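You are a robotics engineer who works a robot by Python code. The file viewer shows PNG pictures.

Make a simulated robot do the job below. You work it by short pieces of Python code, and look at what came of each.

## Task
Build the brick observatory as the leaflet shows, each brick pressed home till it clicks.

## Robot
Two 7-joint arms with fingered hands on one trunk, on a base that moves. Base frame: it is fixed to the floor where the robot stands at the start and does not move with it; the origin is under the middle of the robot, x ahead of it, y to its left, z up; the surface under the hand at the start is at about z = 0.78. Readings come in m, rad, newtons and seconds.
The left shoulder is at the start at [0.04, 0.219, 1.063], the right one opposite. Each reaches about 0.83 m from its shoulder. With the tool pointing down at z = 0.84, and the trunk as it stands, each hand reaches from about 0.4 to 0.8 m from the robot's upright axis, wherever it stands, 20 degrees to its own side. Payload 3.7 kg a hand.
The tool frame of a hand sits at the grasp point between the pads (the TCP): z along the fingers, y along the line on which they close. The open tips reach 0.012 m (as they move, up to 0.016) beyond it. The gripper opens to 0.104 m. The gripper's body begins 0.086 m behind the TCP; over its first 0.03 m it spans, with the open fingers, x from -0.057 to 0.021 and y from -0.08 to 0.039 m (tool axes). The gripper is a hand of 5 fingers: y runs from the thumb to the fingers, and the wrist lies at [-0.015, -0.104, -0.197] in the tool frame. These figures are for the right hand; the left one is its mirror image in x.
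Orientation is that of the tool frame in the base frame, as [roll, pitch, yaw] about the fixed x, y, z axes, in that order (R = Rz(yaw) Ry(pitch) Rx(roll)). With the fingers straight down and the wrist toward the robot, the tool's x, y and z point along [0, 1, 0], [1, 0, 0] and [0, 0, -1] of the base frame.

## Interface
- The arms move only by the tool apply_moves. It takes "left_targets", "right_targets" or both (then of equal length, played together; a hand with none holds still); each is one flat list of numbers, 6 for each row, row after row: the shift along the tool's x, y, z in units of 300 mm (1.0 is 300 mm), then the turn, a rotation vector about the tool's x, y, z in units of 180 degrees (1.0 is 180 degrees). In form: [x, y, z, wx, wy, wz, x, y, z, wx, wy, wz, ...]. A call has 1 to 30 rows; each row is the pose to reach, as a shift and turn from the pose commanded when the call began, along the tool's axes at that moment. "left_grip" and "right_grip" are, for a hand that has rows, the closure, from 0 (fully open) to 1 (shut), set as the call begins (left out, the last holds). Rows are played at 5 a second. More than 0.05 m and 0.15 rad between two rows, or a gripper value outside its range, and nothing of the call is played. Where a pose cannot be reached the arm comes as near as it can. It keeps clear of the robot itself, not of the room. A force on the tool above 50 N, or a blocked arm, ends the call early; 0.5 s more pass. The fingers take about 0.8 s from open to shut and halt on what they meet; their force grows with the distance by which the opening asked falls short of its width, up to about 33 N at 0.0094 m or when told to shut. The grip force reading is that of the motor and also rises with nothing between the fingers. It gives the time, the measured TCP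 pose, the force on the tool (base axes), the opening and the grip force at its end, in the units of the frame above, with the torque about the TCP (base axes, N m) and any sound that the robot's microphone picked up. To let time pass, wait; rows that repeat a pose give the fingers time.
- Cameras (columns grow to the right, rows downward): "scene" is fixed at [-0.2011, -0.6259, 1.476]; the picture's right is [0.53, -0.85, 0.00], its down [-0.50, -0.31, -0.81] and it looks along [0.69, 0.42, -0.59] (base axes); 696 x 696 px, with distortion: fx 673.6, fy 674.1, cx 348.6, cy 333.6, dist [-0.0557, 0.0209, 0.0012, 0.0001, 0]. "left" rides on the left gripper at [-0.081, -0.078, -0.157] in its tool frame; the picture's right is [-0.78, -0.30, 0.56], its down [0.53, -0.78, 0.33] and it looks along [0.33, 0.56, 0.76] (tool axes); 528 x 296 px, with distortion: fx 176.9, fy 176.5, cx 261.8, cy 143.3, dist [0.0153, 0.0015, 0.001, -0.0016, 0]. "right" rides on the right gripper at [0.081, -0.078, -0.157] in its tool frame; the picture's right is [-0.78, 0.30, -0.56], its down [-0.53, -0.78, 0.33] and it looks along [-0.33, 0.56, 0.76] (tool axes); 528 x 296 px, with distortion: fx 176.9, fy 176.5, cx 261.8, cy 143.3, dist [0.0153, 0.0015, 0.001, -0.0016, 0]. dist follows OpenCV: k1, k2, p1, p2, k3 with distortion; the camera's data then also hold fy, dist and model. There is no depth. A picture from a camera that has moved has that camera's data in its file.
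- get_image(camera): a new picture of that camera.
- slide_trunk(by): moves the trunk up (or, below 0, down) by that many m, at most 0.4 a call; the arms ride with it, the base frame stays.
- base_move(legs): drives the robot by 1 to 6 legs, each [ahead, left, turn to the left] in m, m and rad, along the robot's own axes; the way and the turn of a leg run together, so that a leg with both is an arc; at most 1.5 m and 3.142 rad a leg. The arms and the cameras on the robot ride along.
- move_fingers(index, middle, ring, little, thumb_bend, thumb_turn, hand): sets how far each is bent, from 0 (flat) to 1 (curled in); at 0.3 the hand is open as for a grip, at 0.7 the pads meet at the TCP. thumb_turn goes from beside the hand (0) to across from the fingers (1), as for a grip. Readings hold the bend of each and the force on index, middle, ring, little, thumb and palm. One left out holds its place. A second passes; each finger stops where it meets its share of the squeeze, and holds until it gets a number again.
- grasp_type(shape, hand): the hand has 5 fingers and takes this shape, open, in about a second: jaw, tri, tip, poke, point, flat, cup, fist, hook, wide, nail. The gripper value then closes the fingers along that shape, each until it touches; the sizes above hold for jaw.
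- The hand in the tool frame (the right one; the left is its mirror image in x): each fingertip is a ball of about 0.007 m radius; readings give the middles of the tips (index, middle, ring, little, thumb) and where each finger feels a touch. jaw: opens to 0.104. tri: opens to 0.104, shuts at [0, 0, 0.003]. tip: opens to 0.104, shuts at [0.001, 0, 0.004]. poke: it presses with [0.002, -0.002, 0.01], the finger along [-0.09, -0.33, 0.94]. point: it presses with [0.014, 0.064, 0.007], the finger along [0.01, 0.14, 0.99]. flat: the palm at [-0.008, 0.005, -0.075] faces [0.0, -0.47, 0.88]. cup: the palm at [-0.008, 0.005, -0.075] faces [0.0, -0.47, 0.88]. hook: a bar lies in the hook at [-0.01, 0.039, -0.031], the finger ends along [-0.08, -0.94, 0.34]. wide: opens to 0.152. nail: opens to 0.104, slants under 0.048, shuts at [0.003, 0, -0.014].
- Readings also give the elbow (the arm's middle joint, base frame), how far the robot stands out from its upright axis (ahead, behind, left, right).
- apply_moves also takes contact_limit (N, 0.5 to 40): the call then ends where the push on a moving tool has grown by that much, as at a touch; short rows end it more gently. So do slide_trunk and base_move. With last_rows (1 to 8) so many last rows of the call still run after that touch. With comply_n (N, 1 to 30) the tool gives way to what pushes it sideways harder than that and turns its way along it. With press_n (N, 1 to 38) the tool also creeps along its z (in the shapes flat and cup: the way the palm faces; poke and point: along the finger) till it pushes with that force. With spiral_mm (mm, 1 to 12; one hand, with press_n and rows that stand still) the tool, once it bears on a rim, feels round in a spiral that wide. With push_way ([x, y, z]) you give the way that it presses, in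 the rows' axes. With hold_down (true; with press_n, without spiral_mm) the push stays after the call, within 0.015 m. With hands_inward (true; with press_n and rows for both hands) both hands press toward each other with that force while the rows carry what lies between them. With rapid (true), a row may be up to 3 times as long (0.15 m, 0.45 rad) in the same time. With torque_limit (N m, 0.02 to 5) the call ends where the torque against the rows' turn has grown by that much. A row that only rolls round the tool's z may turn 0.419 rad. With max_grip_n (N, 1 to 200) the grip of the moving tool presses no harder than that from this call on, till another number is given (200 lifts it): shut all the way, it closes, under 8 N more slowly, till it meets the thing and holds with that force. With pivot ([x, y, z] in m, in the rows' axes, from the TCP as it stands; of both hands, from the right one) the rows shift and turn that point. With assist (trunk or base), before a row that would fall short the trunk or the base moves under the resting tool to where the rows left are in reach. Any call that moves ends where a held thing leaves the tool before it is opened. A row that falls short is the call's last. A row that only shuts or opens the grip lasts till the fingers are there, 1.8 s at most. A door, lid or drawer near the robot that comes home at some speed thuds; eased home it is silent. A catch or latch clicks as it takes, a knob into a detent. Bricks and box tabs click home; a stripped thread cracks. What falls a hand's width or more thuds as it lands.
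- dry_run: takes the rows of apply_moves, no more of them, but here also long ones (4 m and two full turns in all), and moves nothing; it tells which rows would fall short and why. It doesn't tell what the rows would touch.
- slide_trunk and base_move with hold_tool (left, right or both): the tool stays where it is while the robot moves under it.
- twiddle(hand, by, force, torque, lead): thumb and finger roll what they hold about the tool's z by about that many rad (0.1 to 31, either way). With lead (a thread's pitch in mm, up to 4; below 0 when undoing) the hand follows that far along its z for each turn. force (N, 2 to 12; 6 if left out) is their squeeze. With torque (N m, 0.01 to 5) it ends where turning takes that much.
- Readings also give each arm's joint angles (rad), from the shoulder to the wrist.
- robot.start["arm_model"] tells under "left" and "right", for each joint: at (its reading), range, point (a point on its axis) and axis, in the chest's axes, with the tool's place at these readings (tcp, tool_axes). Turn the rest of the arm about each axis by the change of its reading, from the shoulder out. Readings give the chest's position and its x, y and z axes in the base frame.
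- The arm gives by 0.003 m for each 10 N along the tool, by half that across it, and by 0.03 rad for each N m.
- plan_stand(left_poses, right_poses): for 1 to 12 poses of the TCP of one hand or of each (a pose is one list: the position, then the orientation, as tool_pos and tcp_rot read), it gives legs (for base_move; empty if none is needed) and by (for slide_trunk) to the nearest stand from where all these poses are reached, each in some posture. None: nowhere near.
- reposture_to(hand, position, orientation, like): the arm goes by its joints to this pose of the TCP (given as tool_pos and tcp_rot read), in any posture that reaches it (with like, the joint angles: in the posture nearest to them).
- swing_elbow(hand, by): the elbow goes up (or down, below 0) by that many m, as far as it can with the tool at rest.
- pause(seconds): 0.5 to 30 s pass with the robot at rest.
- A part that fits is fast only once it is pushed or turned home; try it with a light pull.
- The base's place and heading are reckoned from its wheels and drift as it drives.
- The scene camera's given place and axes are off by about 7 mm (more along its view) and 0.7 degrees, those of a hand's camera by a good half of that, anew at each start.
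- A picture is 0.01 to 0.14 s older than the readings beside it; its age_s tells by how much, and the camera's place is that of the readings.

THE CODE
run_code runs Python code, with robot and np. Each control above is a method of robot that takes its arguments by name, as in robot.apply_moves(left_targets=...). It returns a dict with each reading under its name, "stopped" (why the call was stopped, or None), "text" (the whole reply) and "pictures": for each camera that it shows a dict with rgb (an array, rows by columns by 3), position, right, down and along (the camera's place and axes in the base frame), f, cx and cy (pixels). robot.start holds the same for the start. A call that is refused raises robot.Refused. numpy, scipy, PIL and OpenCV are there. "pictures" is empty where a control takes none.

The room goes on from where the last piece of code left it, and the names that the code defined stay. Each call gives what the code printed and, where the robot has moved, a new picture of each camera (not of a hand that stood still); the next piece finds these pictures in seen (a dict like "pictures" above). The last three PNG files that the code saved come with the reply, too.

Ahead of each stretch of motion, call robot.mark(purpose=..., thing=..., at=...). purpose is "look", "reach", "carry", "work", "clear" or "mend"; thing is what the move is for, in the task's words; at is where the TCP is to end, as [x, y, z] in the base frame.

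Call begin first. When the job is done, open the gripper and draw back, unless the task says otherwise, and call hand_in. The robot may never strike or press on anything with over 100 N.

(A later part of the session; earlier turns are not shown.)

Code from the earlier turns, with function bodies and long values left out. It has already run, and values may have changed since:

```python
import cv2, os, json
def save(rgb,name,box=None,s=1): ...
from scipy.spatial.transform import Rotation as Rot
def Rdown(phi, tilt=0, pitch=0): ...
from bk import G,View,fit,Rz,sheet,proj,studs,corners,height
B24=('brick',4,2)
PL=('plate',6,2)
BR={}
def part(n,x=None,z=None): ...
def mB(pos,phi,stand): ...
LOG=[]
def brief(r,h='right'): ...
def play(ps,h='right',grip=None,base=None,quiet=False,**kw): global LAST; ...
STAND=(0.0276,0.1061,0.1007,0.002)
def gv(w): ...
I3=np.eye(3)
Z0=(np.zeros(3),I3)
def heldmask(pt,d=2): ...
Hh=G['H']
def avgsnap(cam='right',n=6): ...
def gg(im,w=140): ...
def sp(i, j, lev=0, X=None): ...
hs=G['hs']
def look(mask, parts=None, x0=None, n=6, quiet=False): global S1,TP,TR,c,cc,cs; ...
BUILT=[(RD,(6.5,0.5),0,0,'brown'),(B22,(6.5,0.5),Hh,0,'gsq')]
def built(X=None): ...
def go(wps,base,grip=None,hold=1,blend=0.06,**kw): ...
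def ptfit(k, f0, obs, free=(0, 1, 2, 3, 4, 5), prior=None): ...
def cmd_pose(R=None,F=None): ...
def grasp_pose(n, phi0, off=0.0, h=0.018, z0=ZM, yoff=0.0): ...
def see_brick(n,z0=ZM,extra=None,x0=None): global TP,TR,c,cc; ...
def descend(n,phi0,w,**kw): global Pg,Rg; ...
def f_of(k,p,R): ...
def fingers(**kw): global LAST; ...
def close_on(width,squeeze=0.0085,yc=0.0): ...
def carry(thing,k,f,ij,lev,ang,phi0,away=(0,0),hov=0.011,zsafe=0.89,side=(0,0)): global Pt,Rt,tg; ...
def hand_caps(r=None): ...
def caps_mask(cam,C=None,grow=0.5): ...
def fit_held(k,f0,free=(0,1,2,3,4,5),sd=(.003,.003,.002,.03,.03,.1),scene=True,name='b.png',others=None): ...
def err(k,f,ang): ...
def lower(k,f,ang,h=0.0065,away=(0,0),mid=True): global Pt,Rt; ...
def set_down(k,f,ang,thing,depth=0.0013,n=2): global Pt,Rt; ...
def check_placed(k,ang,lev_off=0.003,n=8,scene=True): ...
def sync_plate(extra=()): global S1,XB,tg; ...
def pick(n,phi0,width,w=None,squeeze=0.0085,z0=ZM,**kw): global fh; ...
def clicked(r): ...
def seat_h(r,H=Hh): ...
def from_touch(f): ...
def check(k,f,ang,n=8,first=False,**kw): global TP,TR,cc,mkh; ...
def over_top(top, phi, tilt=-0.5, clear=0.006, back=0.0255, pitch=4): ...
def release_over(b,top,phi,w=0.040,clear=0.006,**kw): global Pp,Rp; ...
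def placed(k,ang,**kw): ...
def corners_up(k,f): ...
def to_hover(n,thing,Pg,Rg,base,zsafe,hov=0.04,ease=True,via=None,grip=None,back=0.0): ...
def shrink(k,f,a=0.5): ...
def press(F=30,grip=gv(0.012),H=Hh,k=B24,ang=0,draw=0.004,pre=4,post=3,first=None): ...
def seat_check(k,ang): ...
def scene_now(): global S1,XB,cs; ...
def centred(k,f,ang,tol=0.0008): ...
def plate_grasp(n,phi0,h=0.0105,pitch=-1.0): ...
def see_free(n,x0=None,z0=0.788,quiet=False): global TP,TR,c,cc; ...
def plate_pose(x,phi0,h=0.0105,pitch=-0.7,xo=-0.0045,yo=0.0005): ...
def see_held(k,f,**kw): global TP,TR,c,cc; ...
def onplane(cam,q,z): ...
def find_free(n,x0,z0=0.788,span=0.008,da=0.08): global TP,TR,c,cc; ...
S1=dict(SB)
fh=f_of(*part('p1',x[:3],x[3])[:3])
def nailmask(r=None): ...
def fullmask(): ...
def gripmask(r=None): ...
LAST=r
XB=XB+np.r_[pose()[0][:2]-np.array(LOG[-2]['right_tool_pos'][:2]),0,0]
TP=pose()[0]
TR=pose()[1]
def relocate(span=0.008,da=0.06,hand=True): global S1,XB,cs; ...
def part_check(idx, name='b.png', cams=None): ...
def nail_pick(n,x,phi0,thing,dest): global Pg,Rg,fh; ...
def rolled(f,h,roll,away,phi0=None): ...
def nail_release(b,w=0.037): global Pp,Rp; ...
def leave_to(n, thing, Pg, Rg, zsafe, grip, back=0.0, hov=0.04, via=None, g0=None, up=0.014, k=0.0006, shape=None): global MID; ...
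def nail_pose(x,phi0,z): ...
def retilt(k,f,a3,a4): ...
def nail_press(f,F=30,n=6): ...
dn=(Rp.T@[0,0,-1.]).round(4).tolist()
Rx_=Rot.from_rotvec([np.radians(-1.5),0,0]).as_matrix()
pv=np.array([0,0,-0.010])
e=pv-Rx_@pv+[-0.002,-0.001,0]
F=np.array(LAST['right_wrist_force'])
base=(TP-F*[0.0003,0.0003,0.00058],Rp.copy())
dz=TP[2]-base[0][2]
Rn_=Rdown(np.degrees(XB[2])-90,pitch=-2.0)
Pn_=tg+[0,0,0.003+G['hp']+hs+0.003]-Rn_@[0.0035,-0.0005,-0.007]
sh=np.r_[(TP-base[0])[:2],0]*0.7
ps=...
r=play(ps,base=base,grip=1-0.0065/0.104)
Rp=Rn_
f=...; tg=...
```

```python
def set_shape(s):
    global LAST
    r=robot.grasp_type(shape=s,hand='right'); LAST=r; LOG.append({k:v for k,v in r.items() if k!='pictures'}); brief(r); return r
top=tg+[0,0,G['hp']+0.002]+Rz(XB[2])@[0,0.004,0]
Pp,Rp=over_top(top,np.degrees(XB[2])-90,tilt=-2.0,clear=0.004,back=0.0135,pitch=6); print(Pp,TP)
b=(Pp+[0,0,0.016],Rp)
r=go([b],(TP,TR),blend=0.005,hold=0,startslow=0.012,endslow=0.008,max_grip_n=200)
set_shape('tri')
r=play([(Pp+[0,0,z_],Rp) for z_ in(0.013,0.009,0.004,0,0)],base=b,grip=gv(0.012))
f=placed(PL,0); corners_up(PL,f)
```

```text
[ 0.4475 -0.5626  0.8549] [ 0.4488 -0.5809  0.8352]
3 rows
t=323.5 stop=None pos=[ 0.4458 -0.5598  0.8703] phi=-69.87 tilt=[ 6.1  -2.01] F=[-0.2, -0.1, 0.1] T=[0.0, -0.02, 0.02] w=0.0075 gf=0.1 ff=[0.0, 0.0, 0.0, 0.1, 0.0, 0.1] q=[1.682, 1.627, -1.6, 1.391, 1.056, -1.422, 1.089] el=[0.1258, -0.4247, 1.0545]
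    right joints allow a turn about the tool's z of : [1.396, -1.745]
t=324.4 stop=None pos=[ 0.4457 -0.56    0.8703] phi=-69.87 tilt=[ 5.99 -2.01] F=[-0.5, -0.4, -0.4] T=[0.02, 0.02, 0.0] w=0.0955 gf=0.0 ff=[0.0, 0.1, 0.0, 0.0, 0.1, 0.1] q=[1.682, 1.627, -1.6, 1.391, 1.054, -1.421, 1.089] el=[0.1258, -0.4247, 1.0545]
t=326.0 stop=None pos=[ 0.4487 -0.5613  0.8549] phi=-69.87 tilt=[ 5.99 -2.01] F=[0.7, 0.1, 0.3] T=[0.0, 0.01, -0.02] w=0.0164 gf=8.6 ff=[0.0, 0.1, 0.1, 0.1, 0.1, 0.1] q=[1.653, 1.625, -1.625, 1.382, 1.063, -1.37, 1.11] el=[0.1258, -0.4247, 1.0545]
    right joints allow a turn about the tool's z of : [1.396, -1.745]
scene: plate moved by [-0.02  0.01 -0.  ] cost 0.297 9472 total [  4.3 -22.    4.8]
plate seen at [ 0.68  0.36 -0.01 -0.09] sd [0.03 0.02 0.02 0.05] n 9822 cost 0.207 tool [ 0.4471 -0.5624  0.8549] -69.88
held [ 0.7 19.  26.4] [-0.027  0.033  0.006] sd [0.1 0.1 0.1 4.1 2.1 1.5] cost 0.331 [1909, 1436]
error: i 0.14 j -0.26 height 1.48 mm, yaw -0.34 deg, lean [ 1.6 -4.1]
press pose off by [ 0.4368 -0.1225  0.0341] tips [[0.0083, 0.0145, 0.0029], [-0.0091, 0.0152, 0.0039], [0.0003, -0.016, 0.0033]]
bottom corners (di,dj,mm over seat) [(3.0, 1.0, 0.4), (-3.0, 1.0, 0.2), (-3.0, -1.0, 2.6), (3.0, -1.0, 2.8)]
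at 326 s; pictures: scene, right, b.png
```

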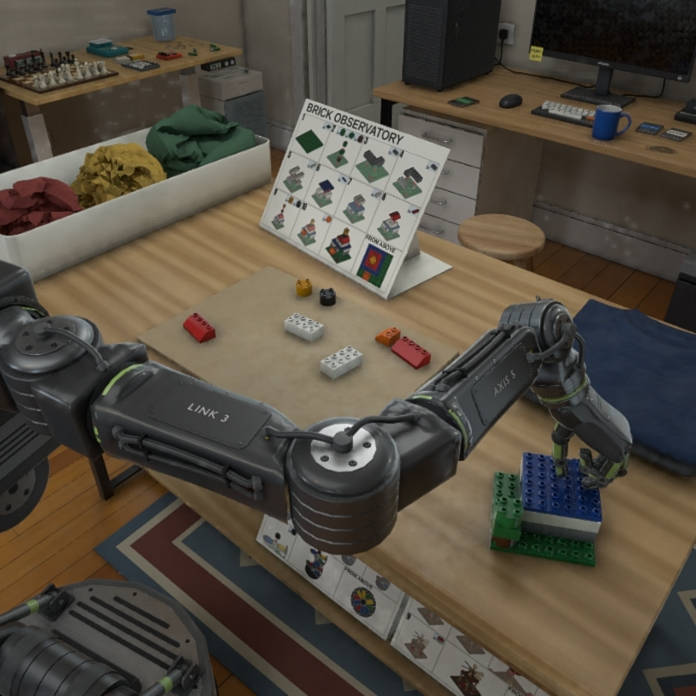

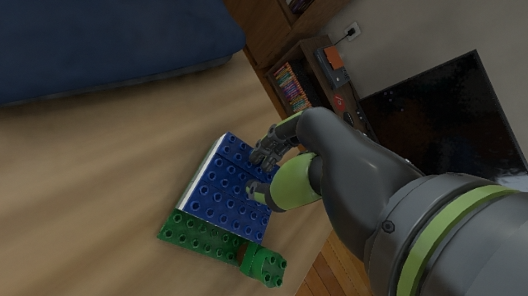

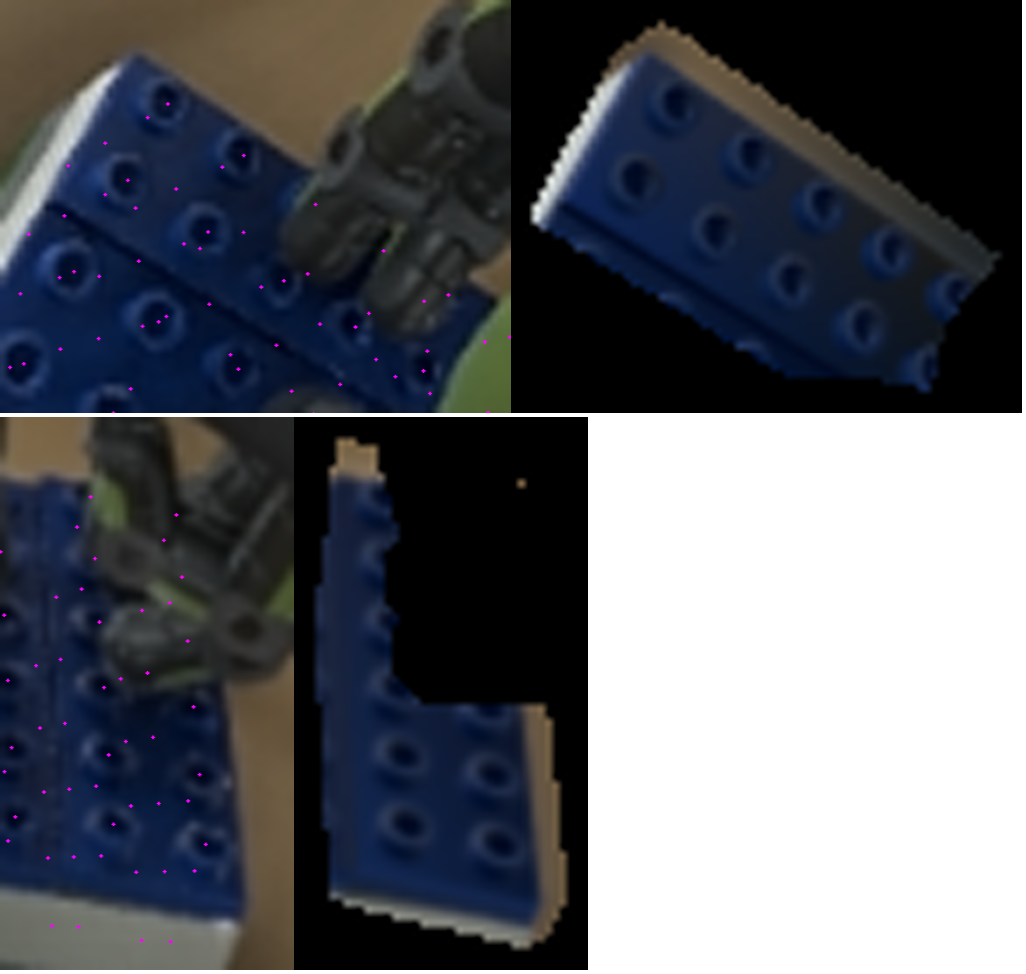

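```python
r=press(33,H=G['hp'],k=PL,ang=0,draw=0.002,pre=5,post=2,first=[0.0005,-0.002,0.002]); print('click',clicked(r)); f=seat_check(PL,0)
```

```text
t=328.3 stop=None pos=[ 0.4493 -0.5581  0.8479] phi=-69.97 tilt=[ 4.39 -1.03] F=[-3.3, -4.4, 33.5] T=[-0.37, -0.12, -0.01] w=0.0132 gf=0.0 ff=[23.7, 9.9, 0.1, 0.0, 0.0, 0.1] q=[1.618, 1.632, -1.639, 1.4, 1.049, -1.318, 1.157] el=[0.122, -0.423, 1.0537]
    left_mean force : [-0.25, 0.19, -0.04]
    right_mean force : [-2.42, -4.78, 33.73]
    right_touch : [[0.0067, 0.0117, 0.0112], [-0.0115, 0.0105, 0.0111], None, None, None]
    right joints allow a turn about the tool's z of : [1.396, -1.745]
plate seen at [ 1.84  0.27 -0.03  0.62] sd [0.03 0.02 0.02 0.05] n 9802 cost 0.201 tool [ 0.4468 -0.5596  0.8475] -69.97
touch over seat [np.float64(-0.2), np.float64(0.3)] F in tool [ -4.6   3.  -33.5] tips [[0.0082, 0.0113, 0.0037], [-0.0086, 0.0129, 0.0033], [0.0003, -0.0143, 0.0039]]
click False
scene: plate moved by [0.03 0.07 0.04] cost 0.304 9316 total [  4.3 -21.9   4.9]
plate seen at [ 1.81  0.2  -0.06  0.63] sd [0.03 0.02 0.02 0.05] n 10094 cost 0.2 tool [ 0.4468 -0.5595  0.8475] -69.94
held [-0.8 21.1 21. ] [-0.091 -0.007  0.014] sd [0.1 0.1 0.1 3.8 2.6 1.5] cost 0.254 [1227, 1212]
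error: i 0.54 j 0.24 height -0.04 mm, yaw -0.83 deg, lean [1.  1.3]
bottom corners (di,dj,mm over seat) [(3.0, 1.0, 1.4), (-3.0, 1.1, -0.9), (-3.0, -0.9, -1.4), (3.0, -1.0, 0.9)]
at 328 s; pictures: scene, right, left, b.png
```

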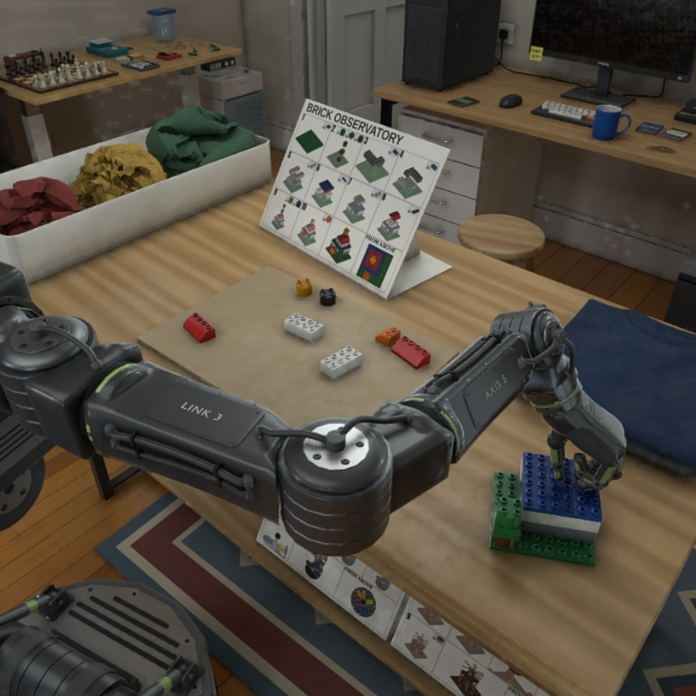

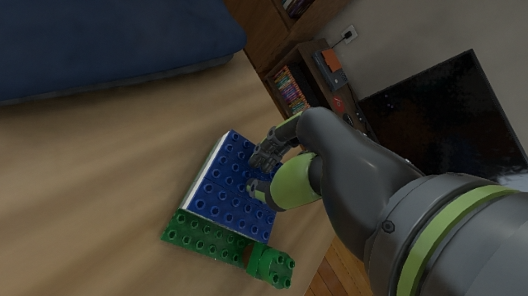

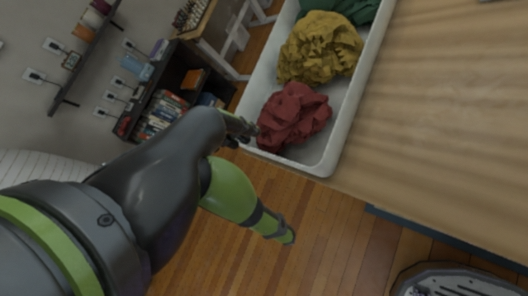

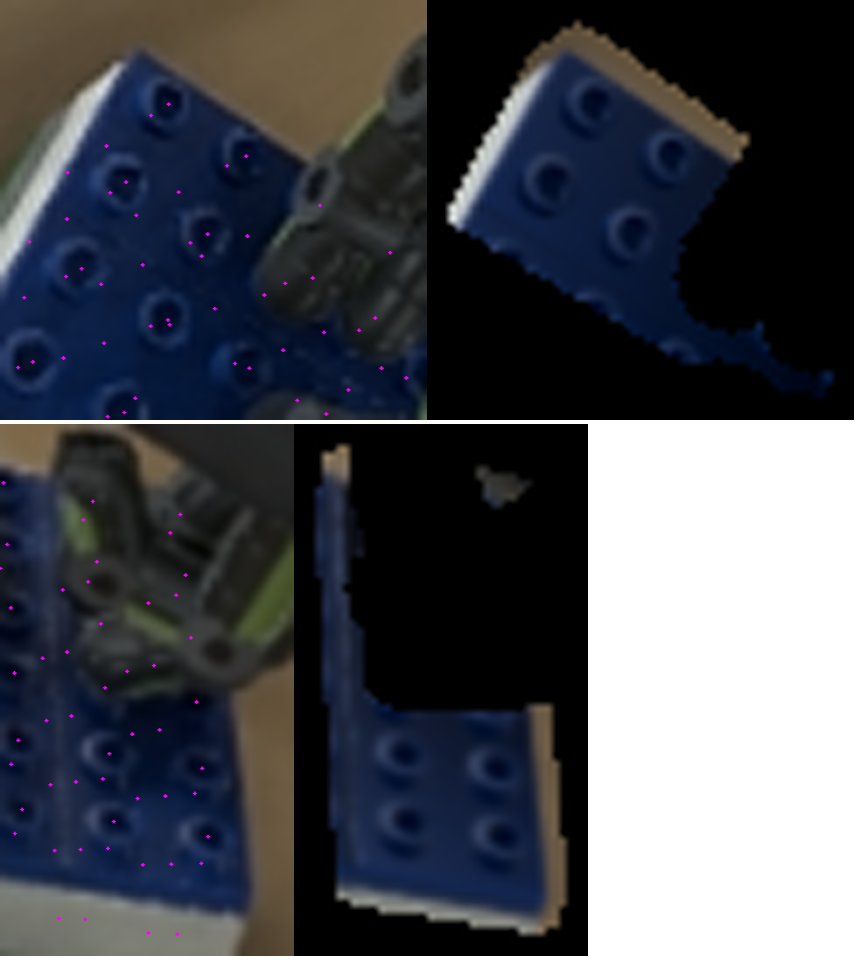

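```python
print([(r_['time'],r_.get('heard')) for r_ in LOG if r_['time']>228 and r_.get('heard')])
cs=avgsnap('scene',16); q=proj(S1,np.array([tg]))[0].astype(int)
save(cv2.resize(gg(cs['rgb'],170)[q[1]-45:q[1]+65,q[0]-85:q[0]+45],None,fx=8,fy=8,interpolation=cv2.INTER_CUBIC),'a.png')
c=avgsnap('right',16); save(cv2.resize(gg(c['rgb'],130)[120:215,170:290],None,fx=9,fy=9,interpolation=cv2.INTER_CUBIC),'b.png')
```

```text
[(232.0, 'click'), (270.6, 'click'), (295.2, 'click')]
at 328 s; pictures: a.png, b.png
```

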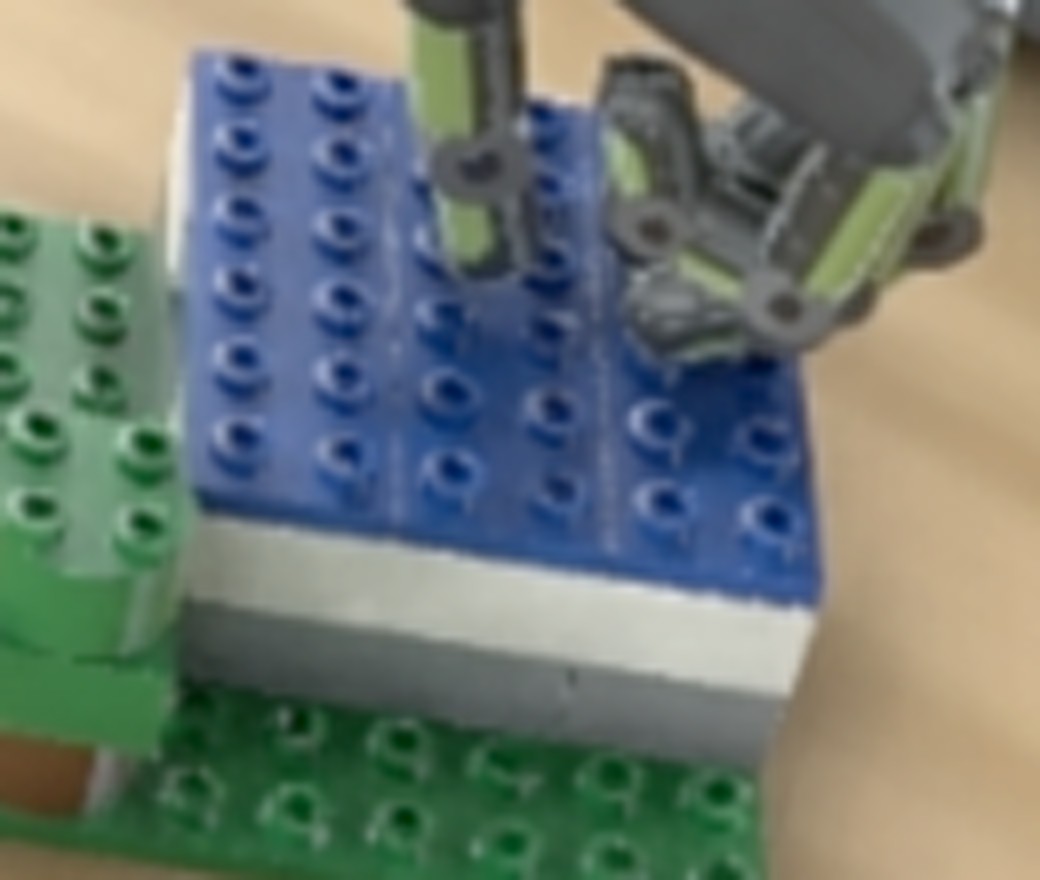

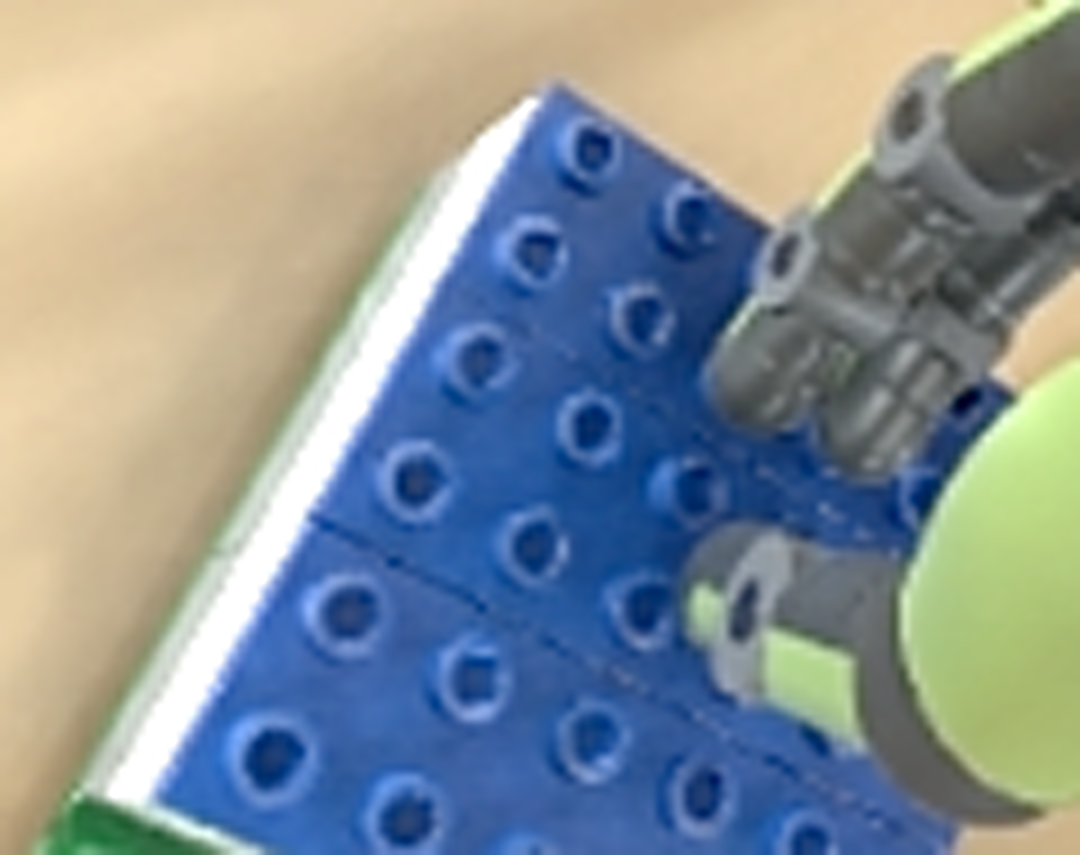

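```python
def repress(top,phi,F,H,k,ang,tilt=-2.0,pitch=4,back=0.0135,clear=0.003,draw=0.002,pre=4,post=2,grip=gv(0.012)):
    global Pp,Rp
    Fw=np.array(LAST['right_wrist_force']); base=(TP-Fw*[0.0003,0.0003,0.00058],Rp.copy()); dz=TP[2]-base[0][2]; sh=np.r_[(TP-base[0])[:2],0]*0.7
    Pn_,Rn_=over_top(top,phi,tilt=tilt,clear=clear,back=back,pitch=pitch); z1=max(Pn_[2],TP[2]+0.003)
    ps=[(base[0]+[0,0,dz*0.38]+0.4*sh,Rp),(base[0]+[0,0,dz*0.76]+0.8*sh,Rp),(np.r_[(base[0]+sh)[:2],z1],Rp),(np.r_[(base[0]+sh+Pn_)[:2]/2,z1+0.001],Rn_),(Pn_,Rn_)]
    r=play(ps,base=base); Pp,Rp=Pn_,Rn_; return r
robot.mark(purpose='work',thing='third blue 2x6 plate, press on its centre line',at=(TP+Rz(XB[2])@[0,-0.008,0]).tolist())
r=repress(tg+[0,0,G['hp']],np.degrees(XB[2])-90,33,G['hp'],PL,0,tilt=-1.5)
f=placed(PL,0,lev_off=0.0005); corners_up(PL,f)
```

```text
t=329.8 stop=None pos=[ 0.4487 -0.5645  0.8511] phi=-70.00 tilt=[ 4.16 -1.49] F=[0.5, 0.9, -0.5] T=[0.0, -0.05, 0.0] w=0.0132 gf=0.1 ff=[0.0, 0.1, 0.0, 0.1, 0.0, 0.1] q=[1.62, 1.637, -1.614, 1.405, 1.038, -1.339, 1.14] el=[0.12, -0.4211, 1.0564]
    right joints allow a turn about the tool's z of : [1.396, -1.745]
scene: plate moved by [ 1.9  -3.41 -2.12] cost 0.366 9330 total [  6.2 -25.3   2.8]
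plate seen at [ 1.09 -1.48 -0.54 -0.07] sd [0.02 0.02 0.02 0.05] n 10295 cost 0.188 tool [ 0.447  -0.5637  0.8512] -69.41
held [-0.6 22.3 24.6] [-0.076 -0.005  0.045] sd [0.1 0.1 0.1 3.8 2.8 1.7] cost 0.236 [1236, 1256]
error: i 0.51 j 0.89 height -0.01 mm, yaw 0.05 deg, lean [1.6 0.7]
press pose off by [ 1.6889 -2.0852  0.2342] tips [[0.009, 0.0142, 0.0043], [-0.0089, 0.0126, 0.0049], [0.0003, -0.0143, 0.0039]]
bottom corners (di,dj,mm over seat) [(3.0, 1.1, 1.5), (-3.0, 1.1, -1.4), (-3.0, -0.9, -1.5), (3.0, -0.9, 1.4)]
at 330 s; pictures: scene, right, left, b.png
```

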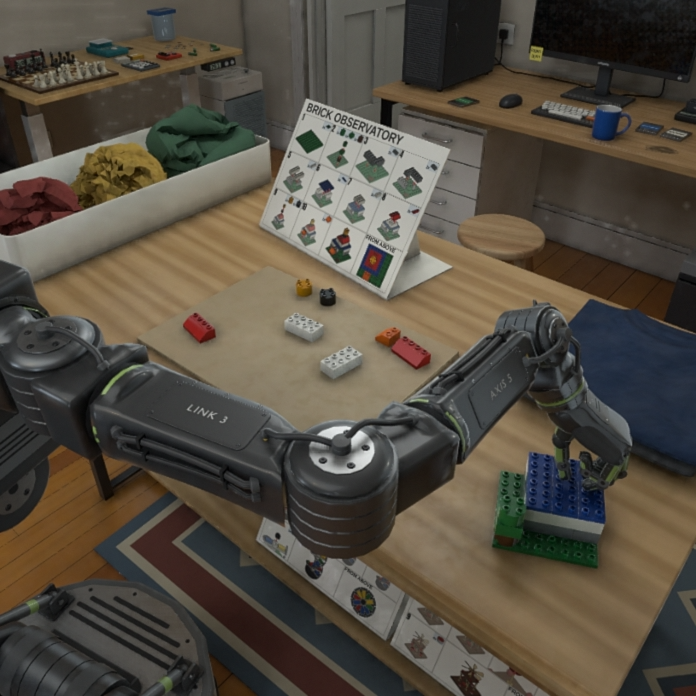

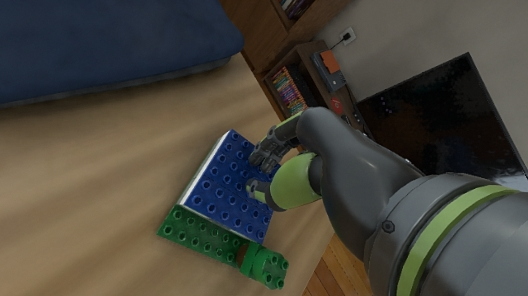

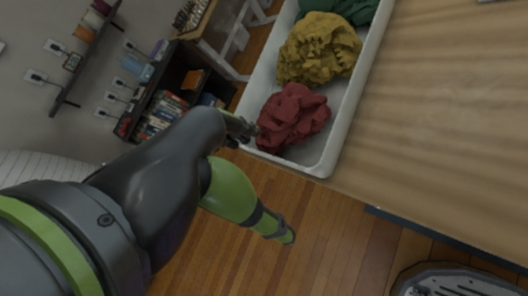

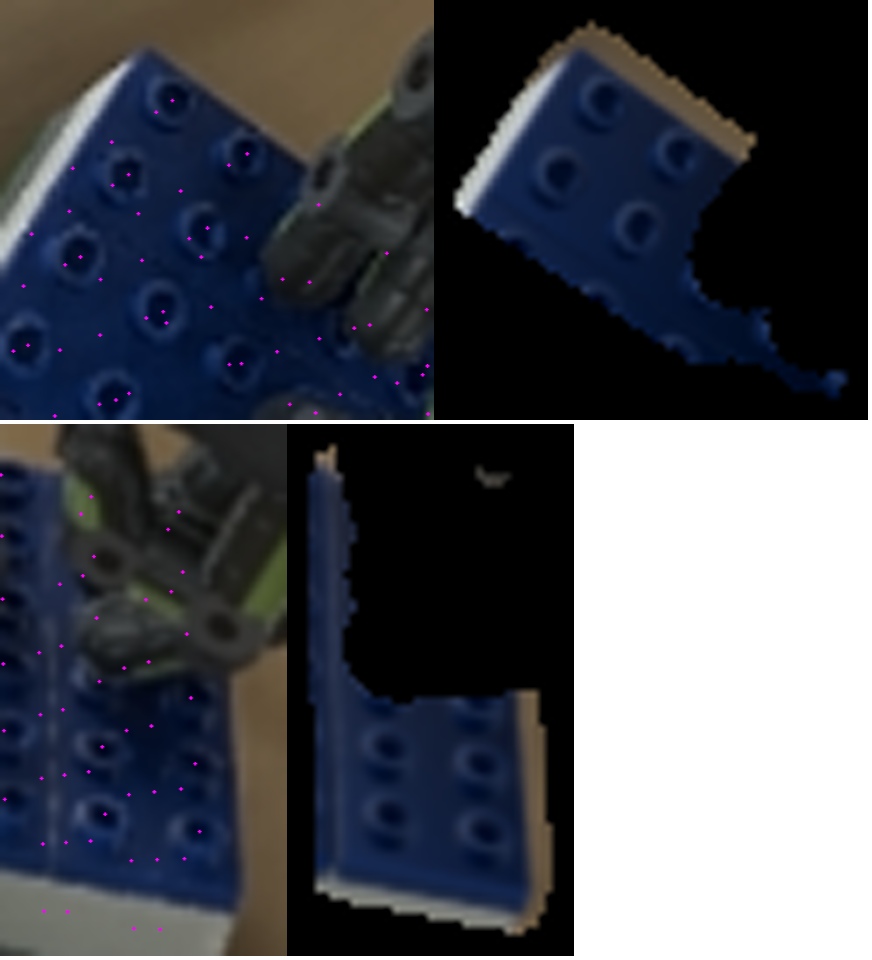

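```python
relocate(span=0.003,da=0.015); tg=sp(2.5,6.5,2*Hh); look(fullmask(),built,n=3)
Pn_,Rn_=over_top(tg+[0,0,G['hp']],np.degrees(XB[2])-90,tilt=-1.0,clear=0.002,back=0.0125,pitch=4); print((TR.T@(Pn_-TP)*1000).round(1))
r=play([((TP+Pn_)/2+[0,0,0.001],Rn_),(Pn_,Rn_)],base=(TP,TR),quiet=True); Pp,Rp=Pn_,Rn_
r=press(35,H=G['hp'],k=PL,ang=0,draw=0.002,pre=4,post=2); print('click',clicked(r)); f=seat_check(PL,0)
```

```text
coarse [ 0.3497  0.001  -0.001   0.    ]
scene: plate moved by [ 0.   -0.01  0.  ] cost 0.326 10491 -> total from start [  6.9 -26.5   2.3]
plate seen at [ 0.31 -0.27 -0.18 -0.06] sd [0.02 0.02 0.01 0.05] n 11317 cost 0.226 tool [ 0.4476 -0.5651  0.8512] -69.78
[-0.1  8.   0.2]
t=332.7 stop=None pos=[ 0.4511 -0.5738  0.8435] phi=-72.49 tilt=[ 1.75 -0.69] F=[-1.3, -6.4, 36.8] T=[-0.61, 0.12, 0.05] w=0.0123 gf=0.1 ff=[7.3, 34.2, 0.0, 0.0, 1.1, 0.0] q=[1.58, 1.62, -1.628, 1.374, 1.007, -1.29, 1.213] el=[0.1232, -0.423, 1.057]
    left_mean force : [-0.2, -0.07, -0.08]
    right_mean force : [-0.96, -7.05, 35.33]
    right_touch : [[0.0074, 0.0128, 0.008], [-0.0077, 0.0123, 0.0086], None, None, [-0.0007, -0.0134, 0.009]]
    right joints allow a turn about the tool's z of : [1.222, -1.745]
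    heard : click
plate seen at [ 0.75 -0.54  0.02 -0.87] sd [0.02 0.02 0.02 0.05] n 11672 cost 0.195 tool [ 0.4499 -0.5734  0.8443] -72.54
touch over seat [np.float64(0.3), np.float64(-0.1), np.float64(0.2)] F in tool [ -3.2   5.7 -36.8] tips [[0.0077, 0.0105, 0.0038], [-0.0084, 0.0118, 0.0035], [0.0003, -0.0143, 0.0039]]
click True
scene: plate moved by [-0.06  0.39  0.01] cost 0.293 9345 total [  6.9 -26.2   2.4]
plate seen at [ 0.84 -0.92 -0.01 -0.83] sd [0.02 0.02 0.02 0.05] n 11475 cost 0.205 tool [ 0.4498 -0.573   0.8443] -72.51
held [ 0.9 11.5 18.8] [-0.03   0.008 -0.   ] sd [0.1 0.1 0.1 3.2 2.4 1.3] cost 0.246 [1318, 1186]
error: i -0.21 j -0.06 height 0.05 mm, yaw -0.15 deg, lean [0.2 0. ]
bottom corners (di,dj,mm over seat) [(3.0, 1.0, 0.2), (-3.0, 1.0, -0.1), (-3.0, -1.0, -0.1), (3.0, -1.0, 0.2)]
at 333 s; pictures: scene, right, left, c.png, b.png
```

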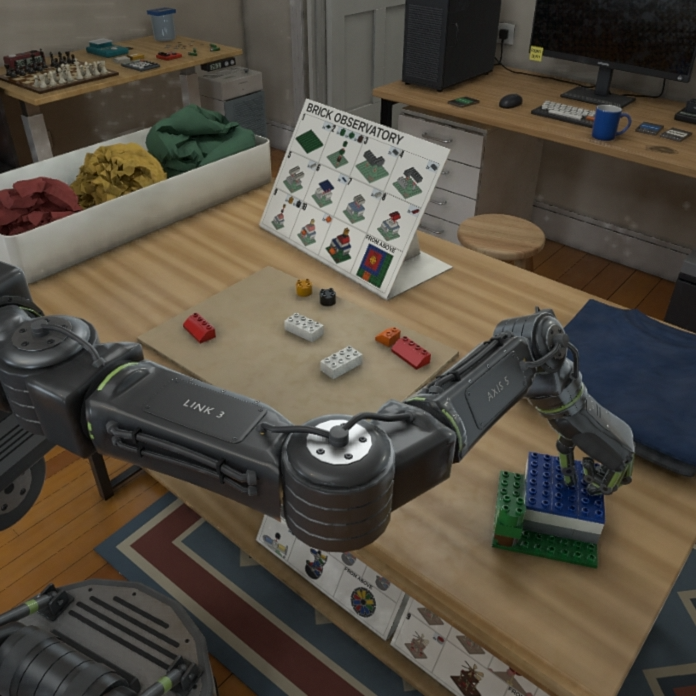

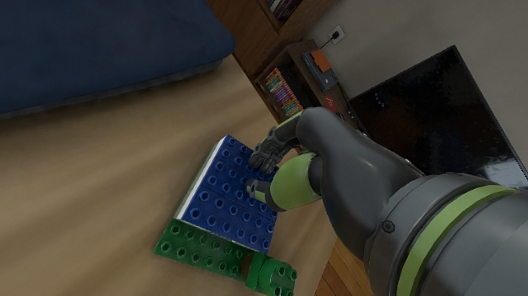

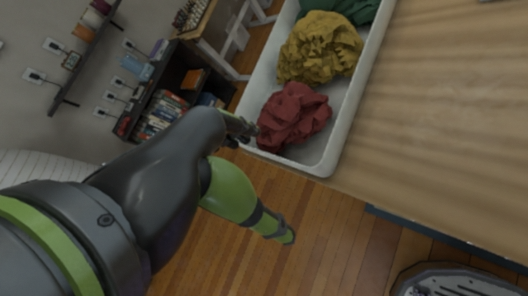

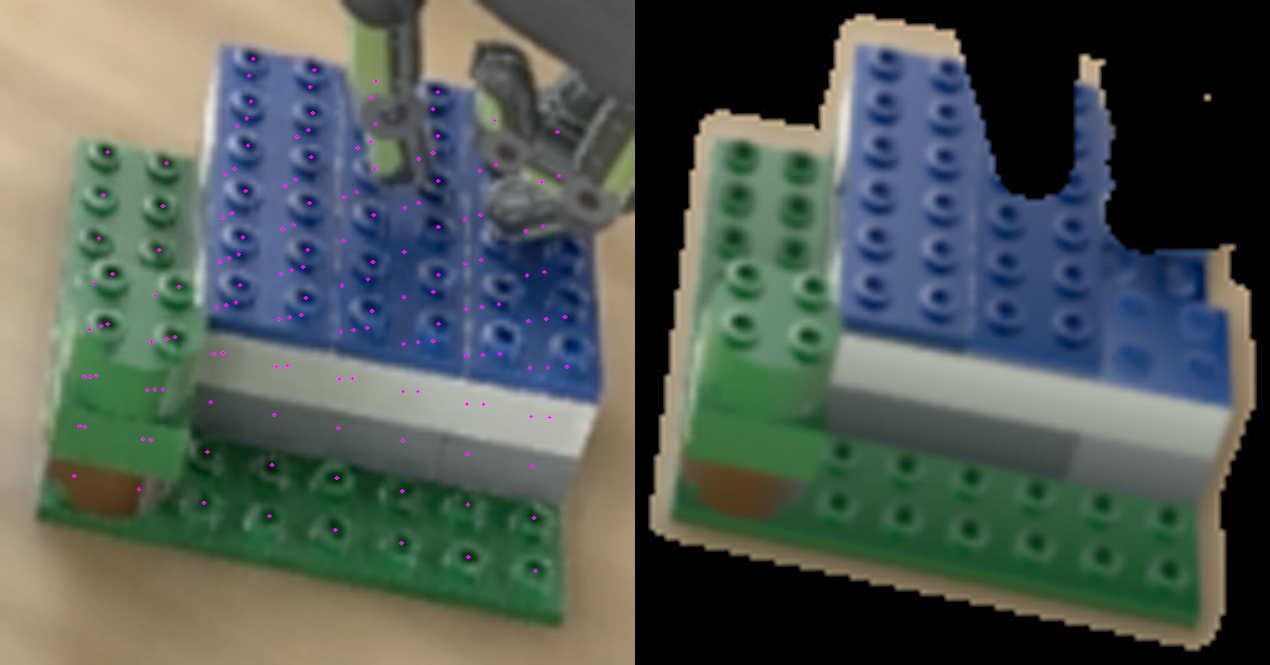

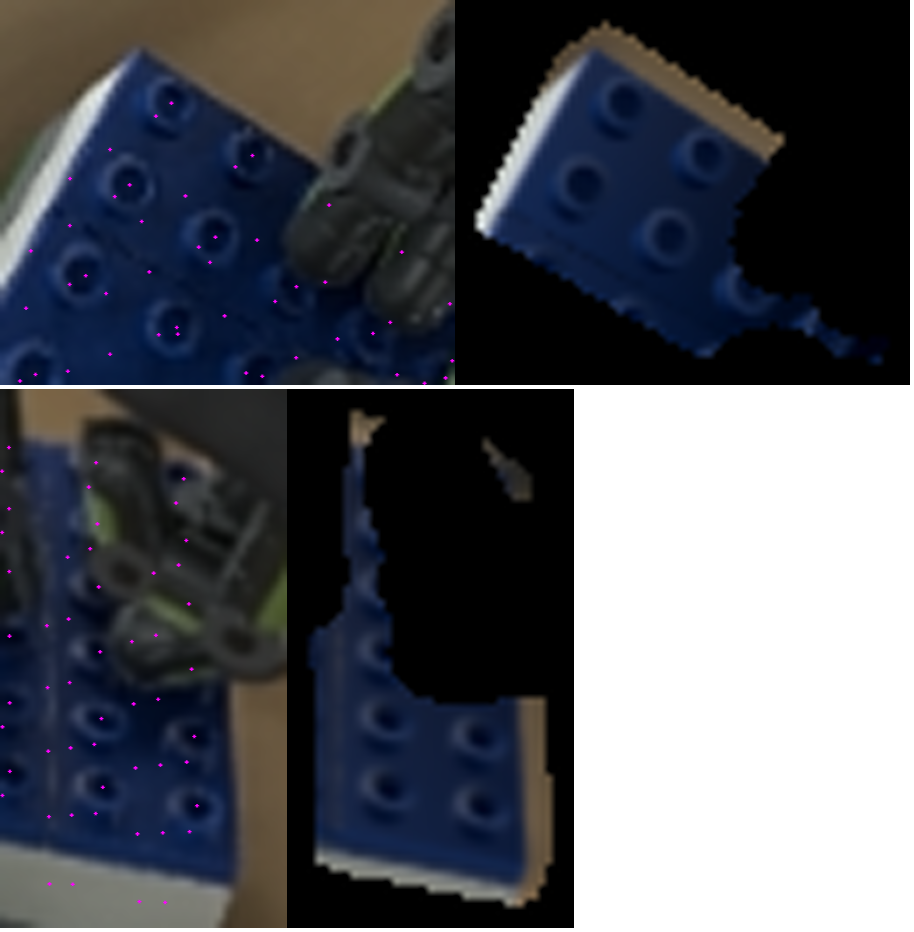

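```python
BUILT.append((PL,(2.5,6.5),2*Hh,0,'p3'))
for n,ph in(('w4a',-15.6),('w4b',-94.6),('w4b',85.4),('r1',-109.8),('r1',70.2),('r2',71.3),('r2',-108.7)): print(n,ph,[round(mB(np.r_[BR[n]['x'][:2],z_],ph,STAND),3) for z_ in(0.804,0.88)])
BR['w4a']['x']=np.array([0.5368,-0.1532,2.865])
Pg,Rg=grasp_pose('w4a',-15.6,z0=0.787)
r=leave_to('w4a','first white 2x4 brick',Pg,Rg,0.895,gv(0.0631+0.012),hov=0.04,back=0.004,up=0.02)
if not r['stopped']:
    relocate(hand=False,span=0.008,da=0.04); part_check(len(built())-1)
    x=see_free('w4a',z0=0.788)
```

```text
w4a -15.6 [np.float64(0.469), np.float64(0.447)]
w4b -94.6 [np.float64(0.326), np.float64(0.179)]
w4b 85.4 [np.float64(0.596), np.float64(0.609)]
r1 -109.8 [np.float64(0.334), np.float64(0.264)]
r1 70.2 [np.float64(0.348), np.float64(0.366)]
r2 71.3 [np.float64(0.663), np.float64(0.642)]
r2 -108.7 [np.float64(-0.003), np.float64(-0.107)]
t=334.0 stop=None pos=[ 0.4474 -0.5682  0.8673] phi=-72.49 tilt=[ 3.76 -1.15] F=[0.9, 0.0, -0.1] T=[-0.04, 0.03, 0.01] w=0.0119 gf=0.0 ff=[0.0, 0.1, 0.0, 0.0, 0.1, 0.1] q=[1.609, 1.628, -1.559, 1.391, 1.023, -1.393, 1.155] el=[0.1246, -0.4266, 1.0547]
    right joints allow a turn about the tool's z of : [1.396, -1.745]
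15 rows
t=338.1 stop=None pos=[ 0.54   -0.1506  0.8444] phi=-16.26 tilt=[ 0.15 -0.4 ] F=[-0.2, -0.7, -0.1] T=[-0.03, 0.04, -0.03] w=0.0783 gf=0.0 ff=[0.0, 0.0, 0.1, 0.1, 0.0, 0.1] q=[1.538, 1.15, -1.587, 2.066, 0.906, -1.388, 1.372] el=[0.2669, -0.3742, 1.0537]
    right joints allow a turn about the tool's z of : [1.92, -3.84]
coarse [0.3089 0.     0.     0.    ]
scene: plate moved by [ 0. -0.  0.] cost 0.284 12144 -> total from start [  6.8 -26.    2.4]
p3 corners [(3.0, 1.0, -0.2), (-3.0, 1.0, 0.2), (-3.0, -1.0, 0.2), (3.0, -1.0, -0.2)] cost 0.145
w4a at [ 0.537  -0.1525  2.8655  0.788 ] moved [0.2  0.66 0.03 0.03] cost 0.298 n 2104 in tool [-0.0024 -0.0023  0.057  -0.0025  0.0062 -1.5795]
at 338 s; pictures: scene, right, left, c.png, a.png
```

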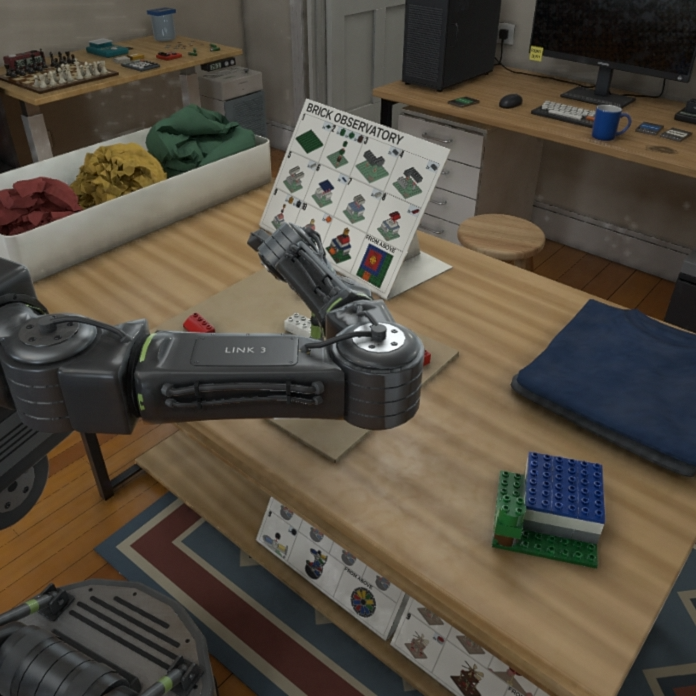

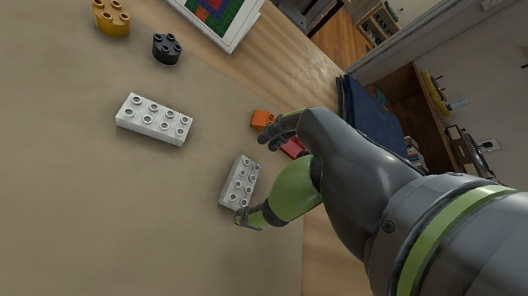

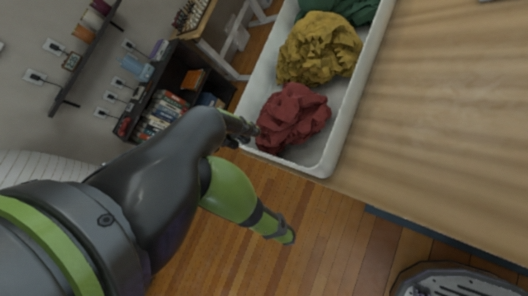

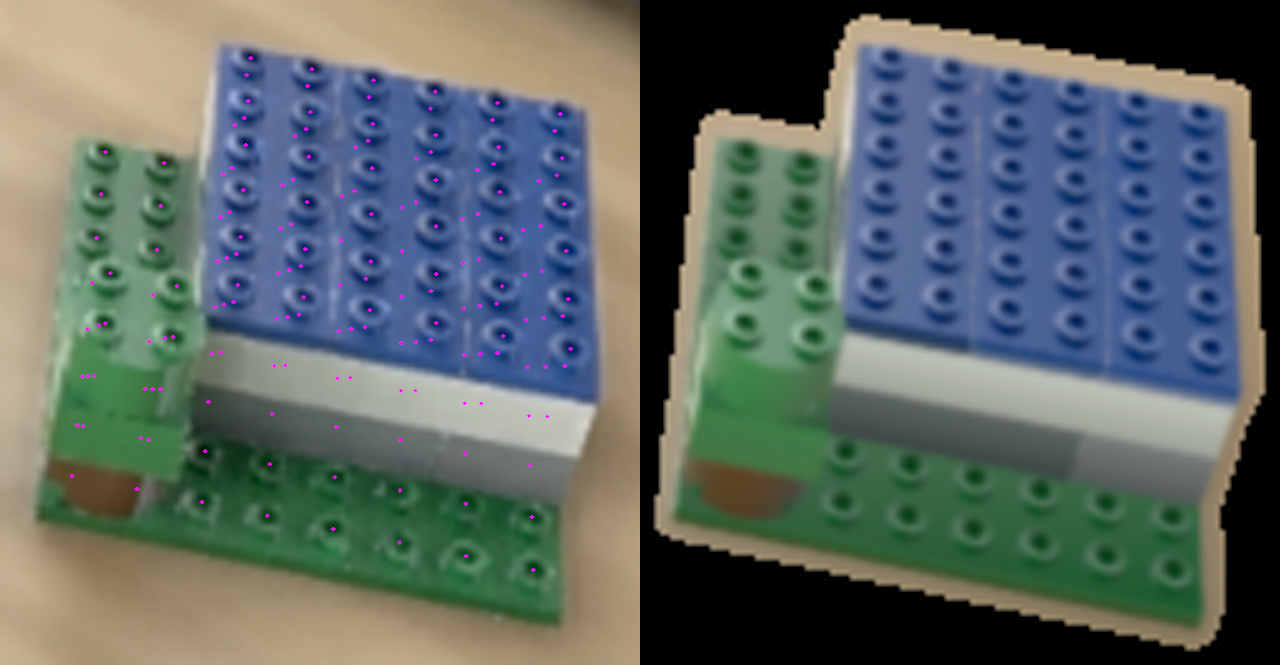

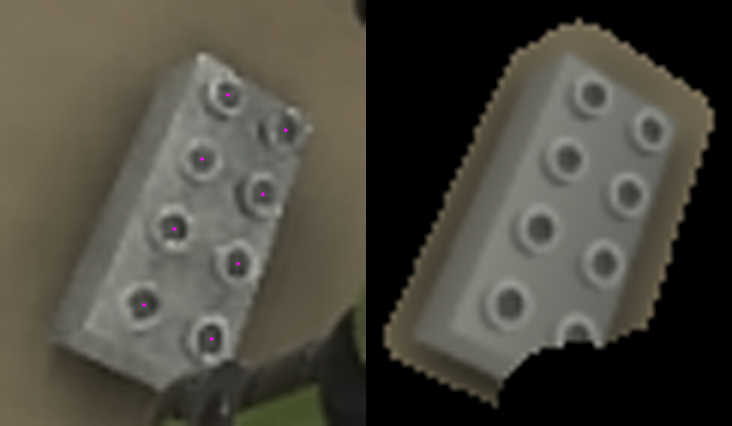

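```python
def pick2(n,x,phi0,width,squeeze=0.0085,h=0.018,off=0.0,yoff=0.0,w=None):
    global fh,Pg,Rg
    BR[n]['x']=x[:3].copy(); Pg,Rg=grasp_pose(n,phi0,off=off,h=h,z0=x[3],yoff=yoff)
    r=go([(Pg+[0,0,0.025],Rg),(Pg,Rg)],(TP,TR),blend=0.012,startslow=0.006,grip=None if w is None else gv(w))
    if r is None or r['stopped'] or max(r['right_finger forces'])>1: print('CHECK: contact on the way down'); return False
    x=see_free(n,x0=x,z0=x[3]); fh=f_of(*part(n,x[:3],x[3])[:3]); fh[3:5]=0
    if abs(fh[1]-yoff)>0.003 or abs(fh[2]-h)>0.003: print('CHECK: off place'); return False
    r=close_on(width,squeeze,yc=float(np.clip(fh[1],-0.002,0.002))); BR[n]['gone']=True; fh[2]-=0.001
    return r['right_finger forces'][4]>2 and min(r['right_finger forces'][:2])>0.8
L3=2*Hh+G['hp']
if pick2('w4a',x,-15.6,0.0631):
    f=see_held(B24,from_touch(fh)); f=shrink(B24,f,0.5)
    r=carry('first white 2x4 brick',B24,f,(3.5,4.5),L3,np.pi/2,-73,hov=0.012,zsafe=0.905)
    f=check(B24,f,np.pi/2,first=True); corners_up(B24,f)
```

```text
4 rows
t=339.4 stop=None pos=[ 0.5368 -0.1501  0.8051] phi=-15.74 tilt=[-0.03  0.  ] F=[0.5, -0.1, -0.1] T=[-0.01, 0.01, 0.0] w=0.0783 gf=0.0 ff=[0.0, 0.1, 0.1, 0.1, 0.0, 0.1] q=[1.445, 1.152, -1.62, 2.065, 0.803, -1.311, 1.422] el=[0.2631, -0.3745, 1.0393]
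    right joints allow a turn about the tool's z of : [1.92, -3.84]
w4a at [ 0.5363 -0.1532  2.86    0.7874] moved [-0.67 -0.61 -0.31 -0.63] cost 0.386 n 2087 in tool [-0.0025  0.0002  0.0177  0.0017 -0.0007 -1.5656]
t=340.5 stop=None pos=[ 0.5369 -0.1503  0.8053] phi=-15.74 tilt=[-0.15 -0.  ] F=[-0.4, 0.6, 0.2] T=[0.0, 0.01, 0.01] w=0.0595 gf=6.7 ff=[3.7, 3.0, 0.0, 0.1, 6.8, 0.1] q=[1.445, 1.152, -1.618, 2.065, 0.803, -1.311, 1.422] el=[0.2631, -0.3745, 1.0393]
    left_mean force : [0.11, -0.22, 0.27]
    right_mean force : [-0.03, -0.01, -0.01]
    right_touch : [[0.0055, 0.03, 0.003], [-0.0116, 0.0288, 0.0023], None, None, [0.0021, -0.0348, 0.0028]]
     [0.49, 0.49, 0.95, 0.96, 0.46, 0.99] [[0.0063, 0.0354, 0.0034], [-0.0114, 0.0355, 0.0031], [0.0019, -0.0387, 0.0031]]
held [-2.  -3.3 15.3] [-0.021 -0.005 -1.537] sd [0.1 0.2 0.2 3.2 4.4 2.1] cost 0.447 [1950]
world [ 0.5331 -0.1519  0.79  ] tool [ 0.5368 -0.1509  0.8053]
17 rows
t=345.2 stop=None pos=[ 0.4329 -0.5613  0.8593] phi=-70.11 tilt=[0.49 0.4 ] F=[-0.4, 0.3, 0.4] T=[0.04, 0.02, 0.01] w=0.0597 gf=6.6 ff=[3.3, 2.9, 0.1, 0.0, 6.5, 0.0] q=[1.552, 1.723, -1.55, 1.539, 0.984, -1.318, 1.22] el=[0.0932, -0.4271, 1.059]
    right_touch : [[0.0053, 0.0285, 0.0031], [-0.011, 0.0292, 0.004], None, None, [0.0013, -0.0347, 0.004]]
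    right joints allow a turn about the tool's z of : [1.571, -1.92]
plate seen at [ 0.27  0.52 -0.    0.08] sd [0.02 0.02 0.01 0.05] n 10500 cost 0.202 tool [ 0.4327 -0.5624  0.859 ] -70.13
scene: plate moved by [ 0.04  0.   -0.01] cost 0.333 8957 total [  6.9 -26.    2.4]
held [-1.5 -3.5 16.1] [-0.024  0.046 -1.541] sd [0.  0.  0.  1.5 1.8 0.8] cost 0.388 [1979, 1470]
error: i -0.68 j 1.76 height 11.50 mm, yaw 0.39 deg, lean [-3.1 -0.2]
bottom corners (di,dj,mm over seat) [(-1.1, 2.1, 12.8), (-1.0, -1.9, 11.9), (1.0, -1.9, 10.2), (0.9, 2.1, 11.1)]
at 345 s; pictures: scene, right, a.png, b.png
```

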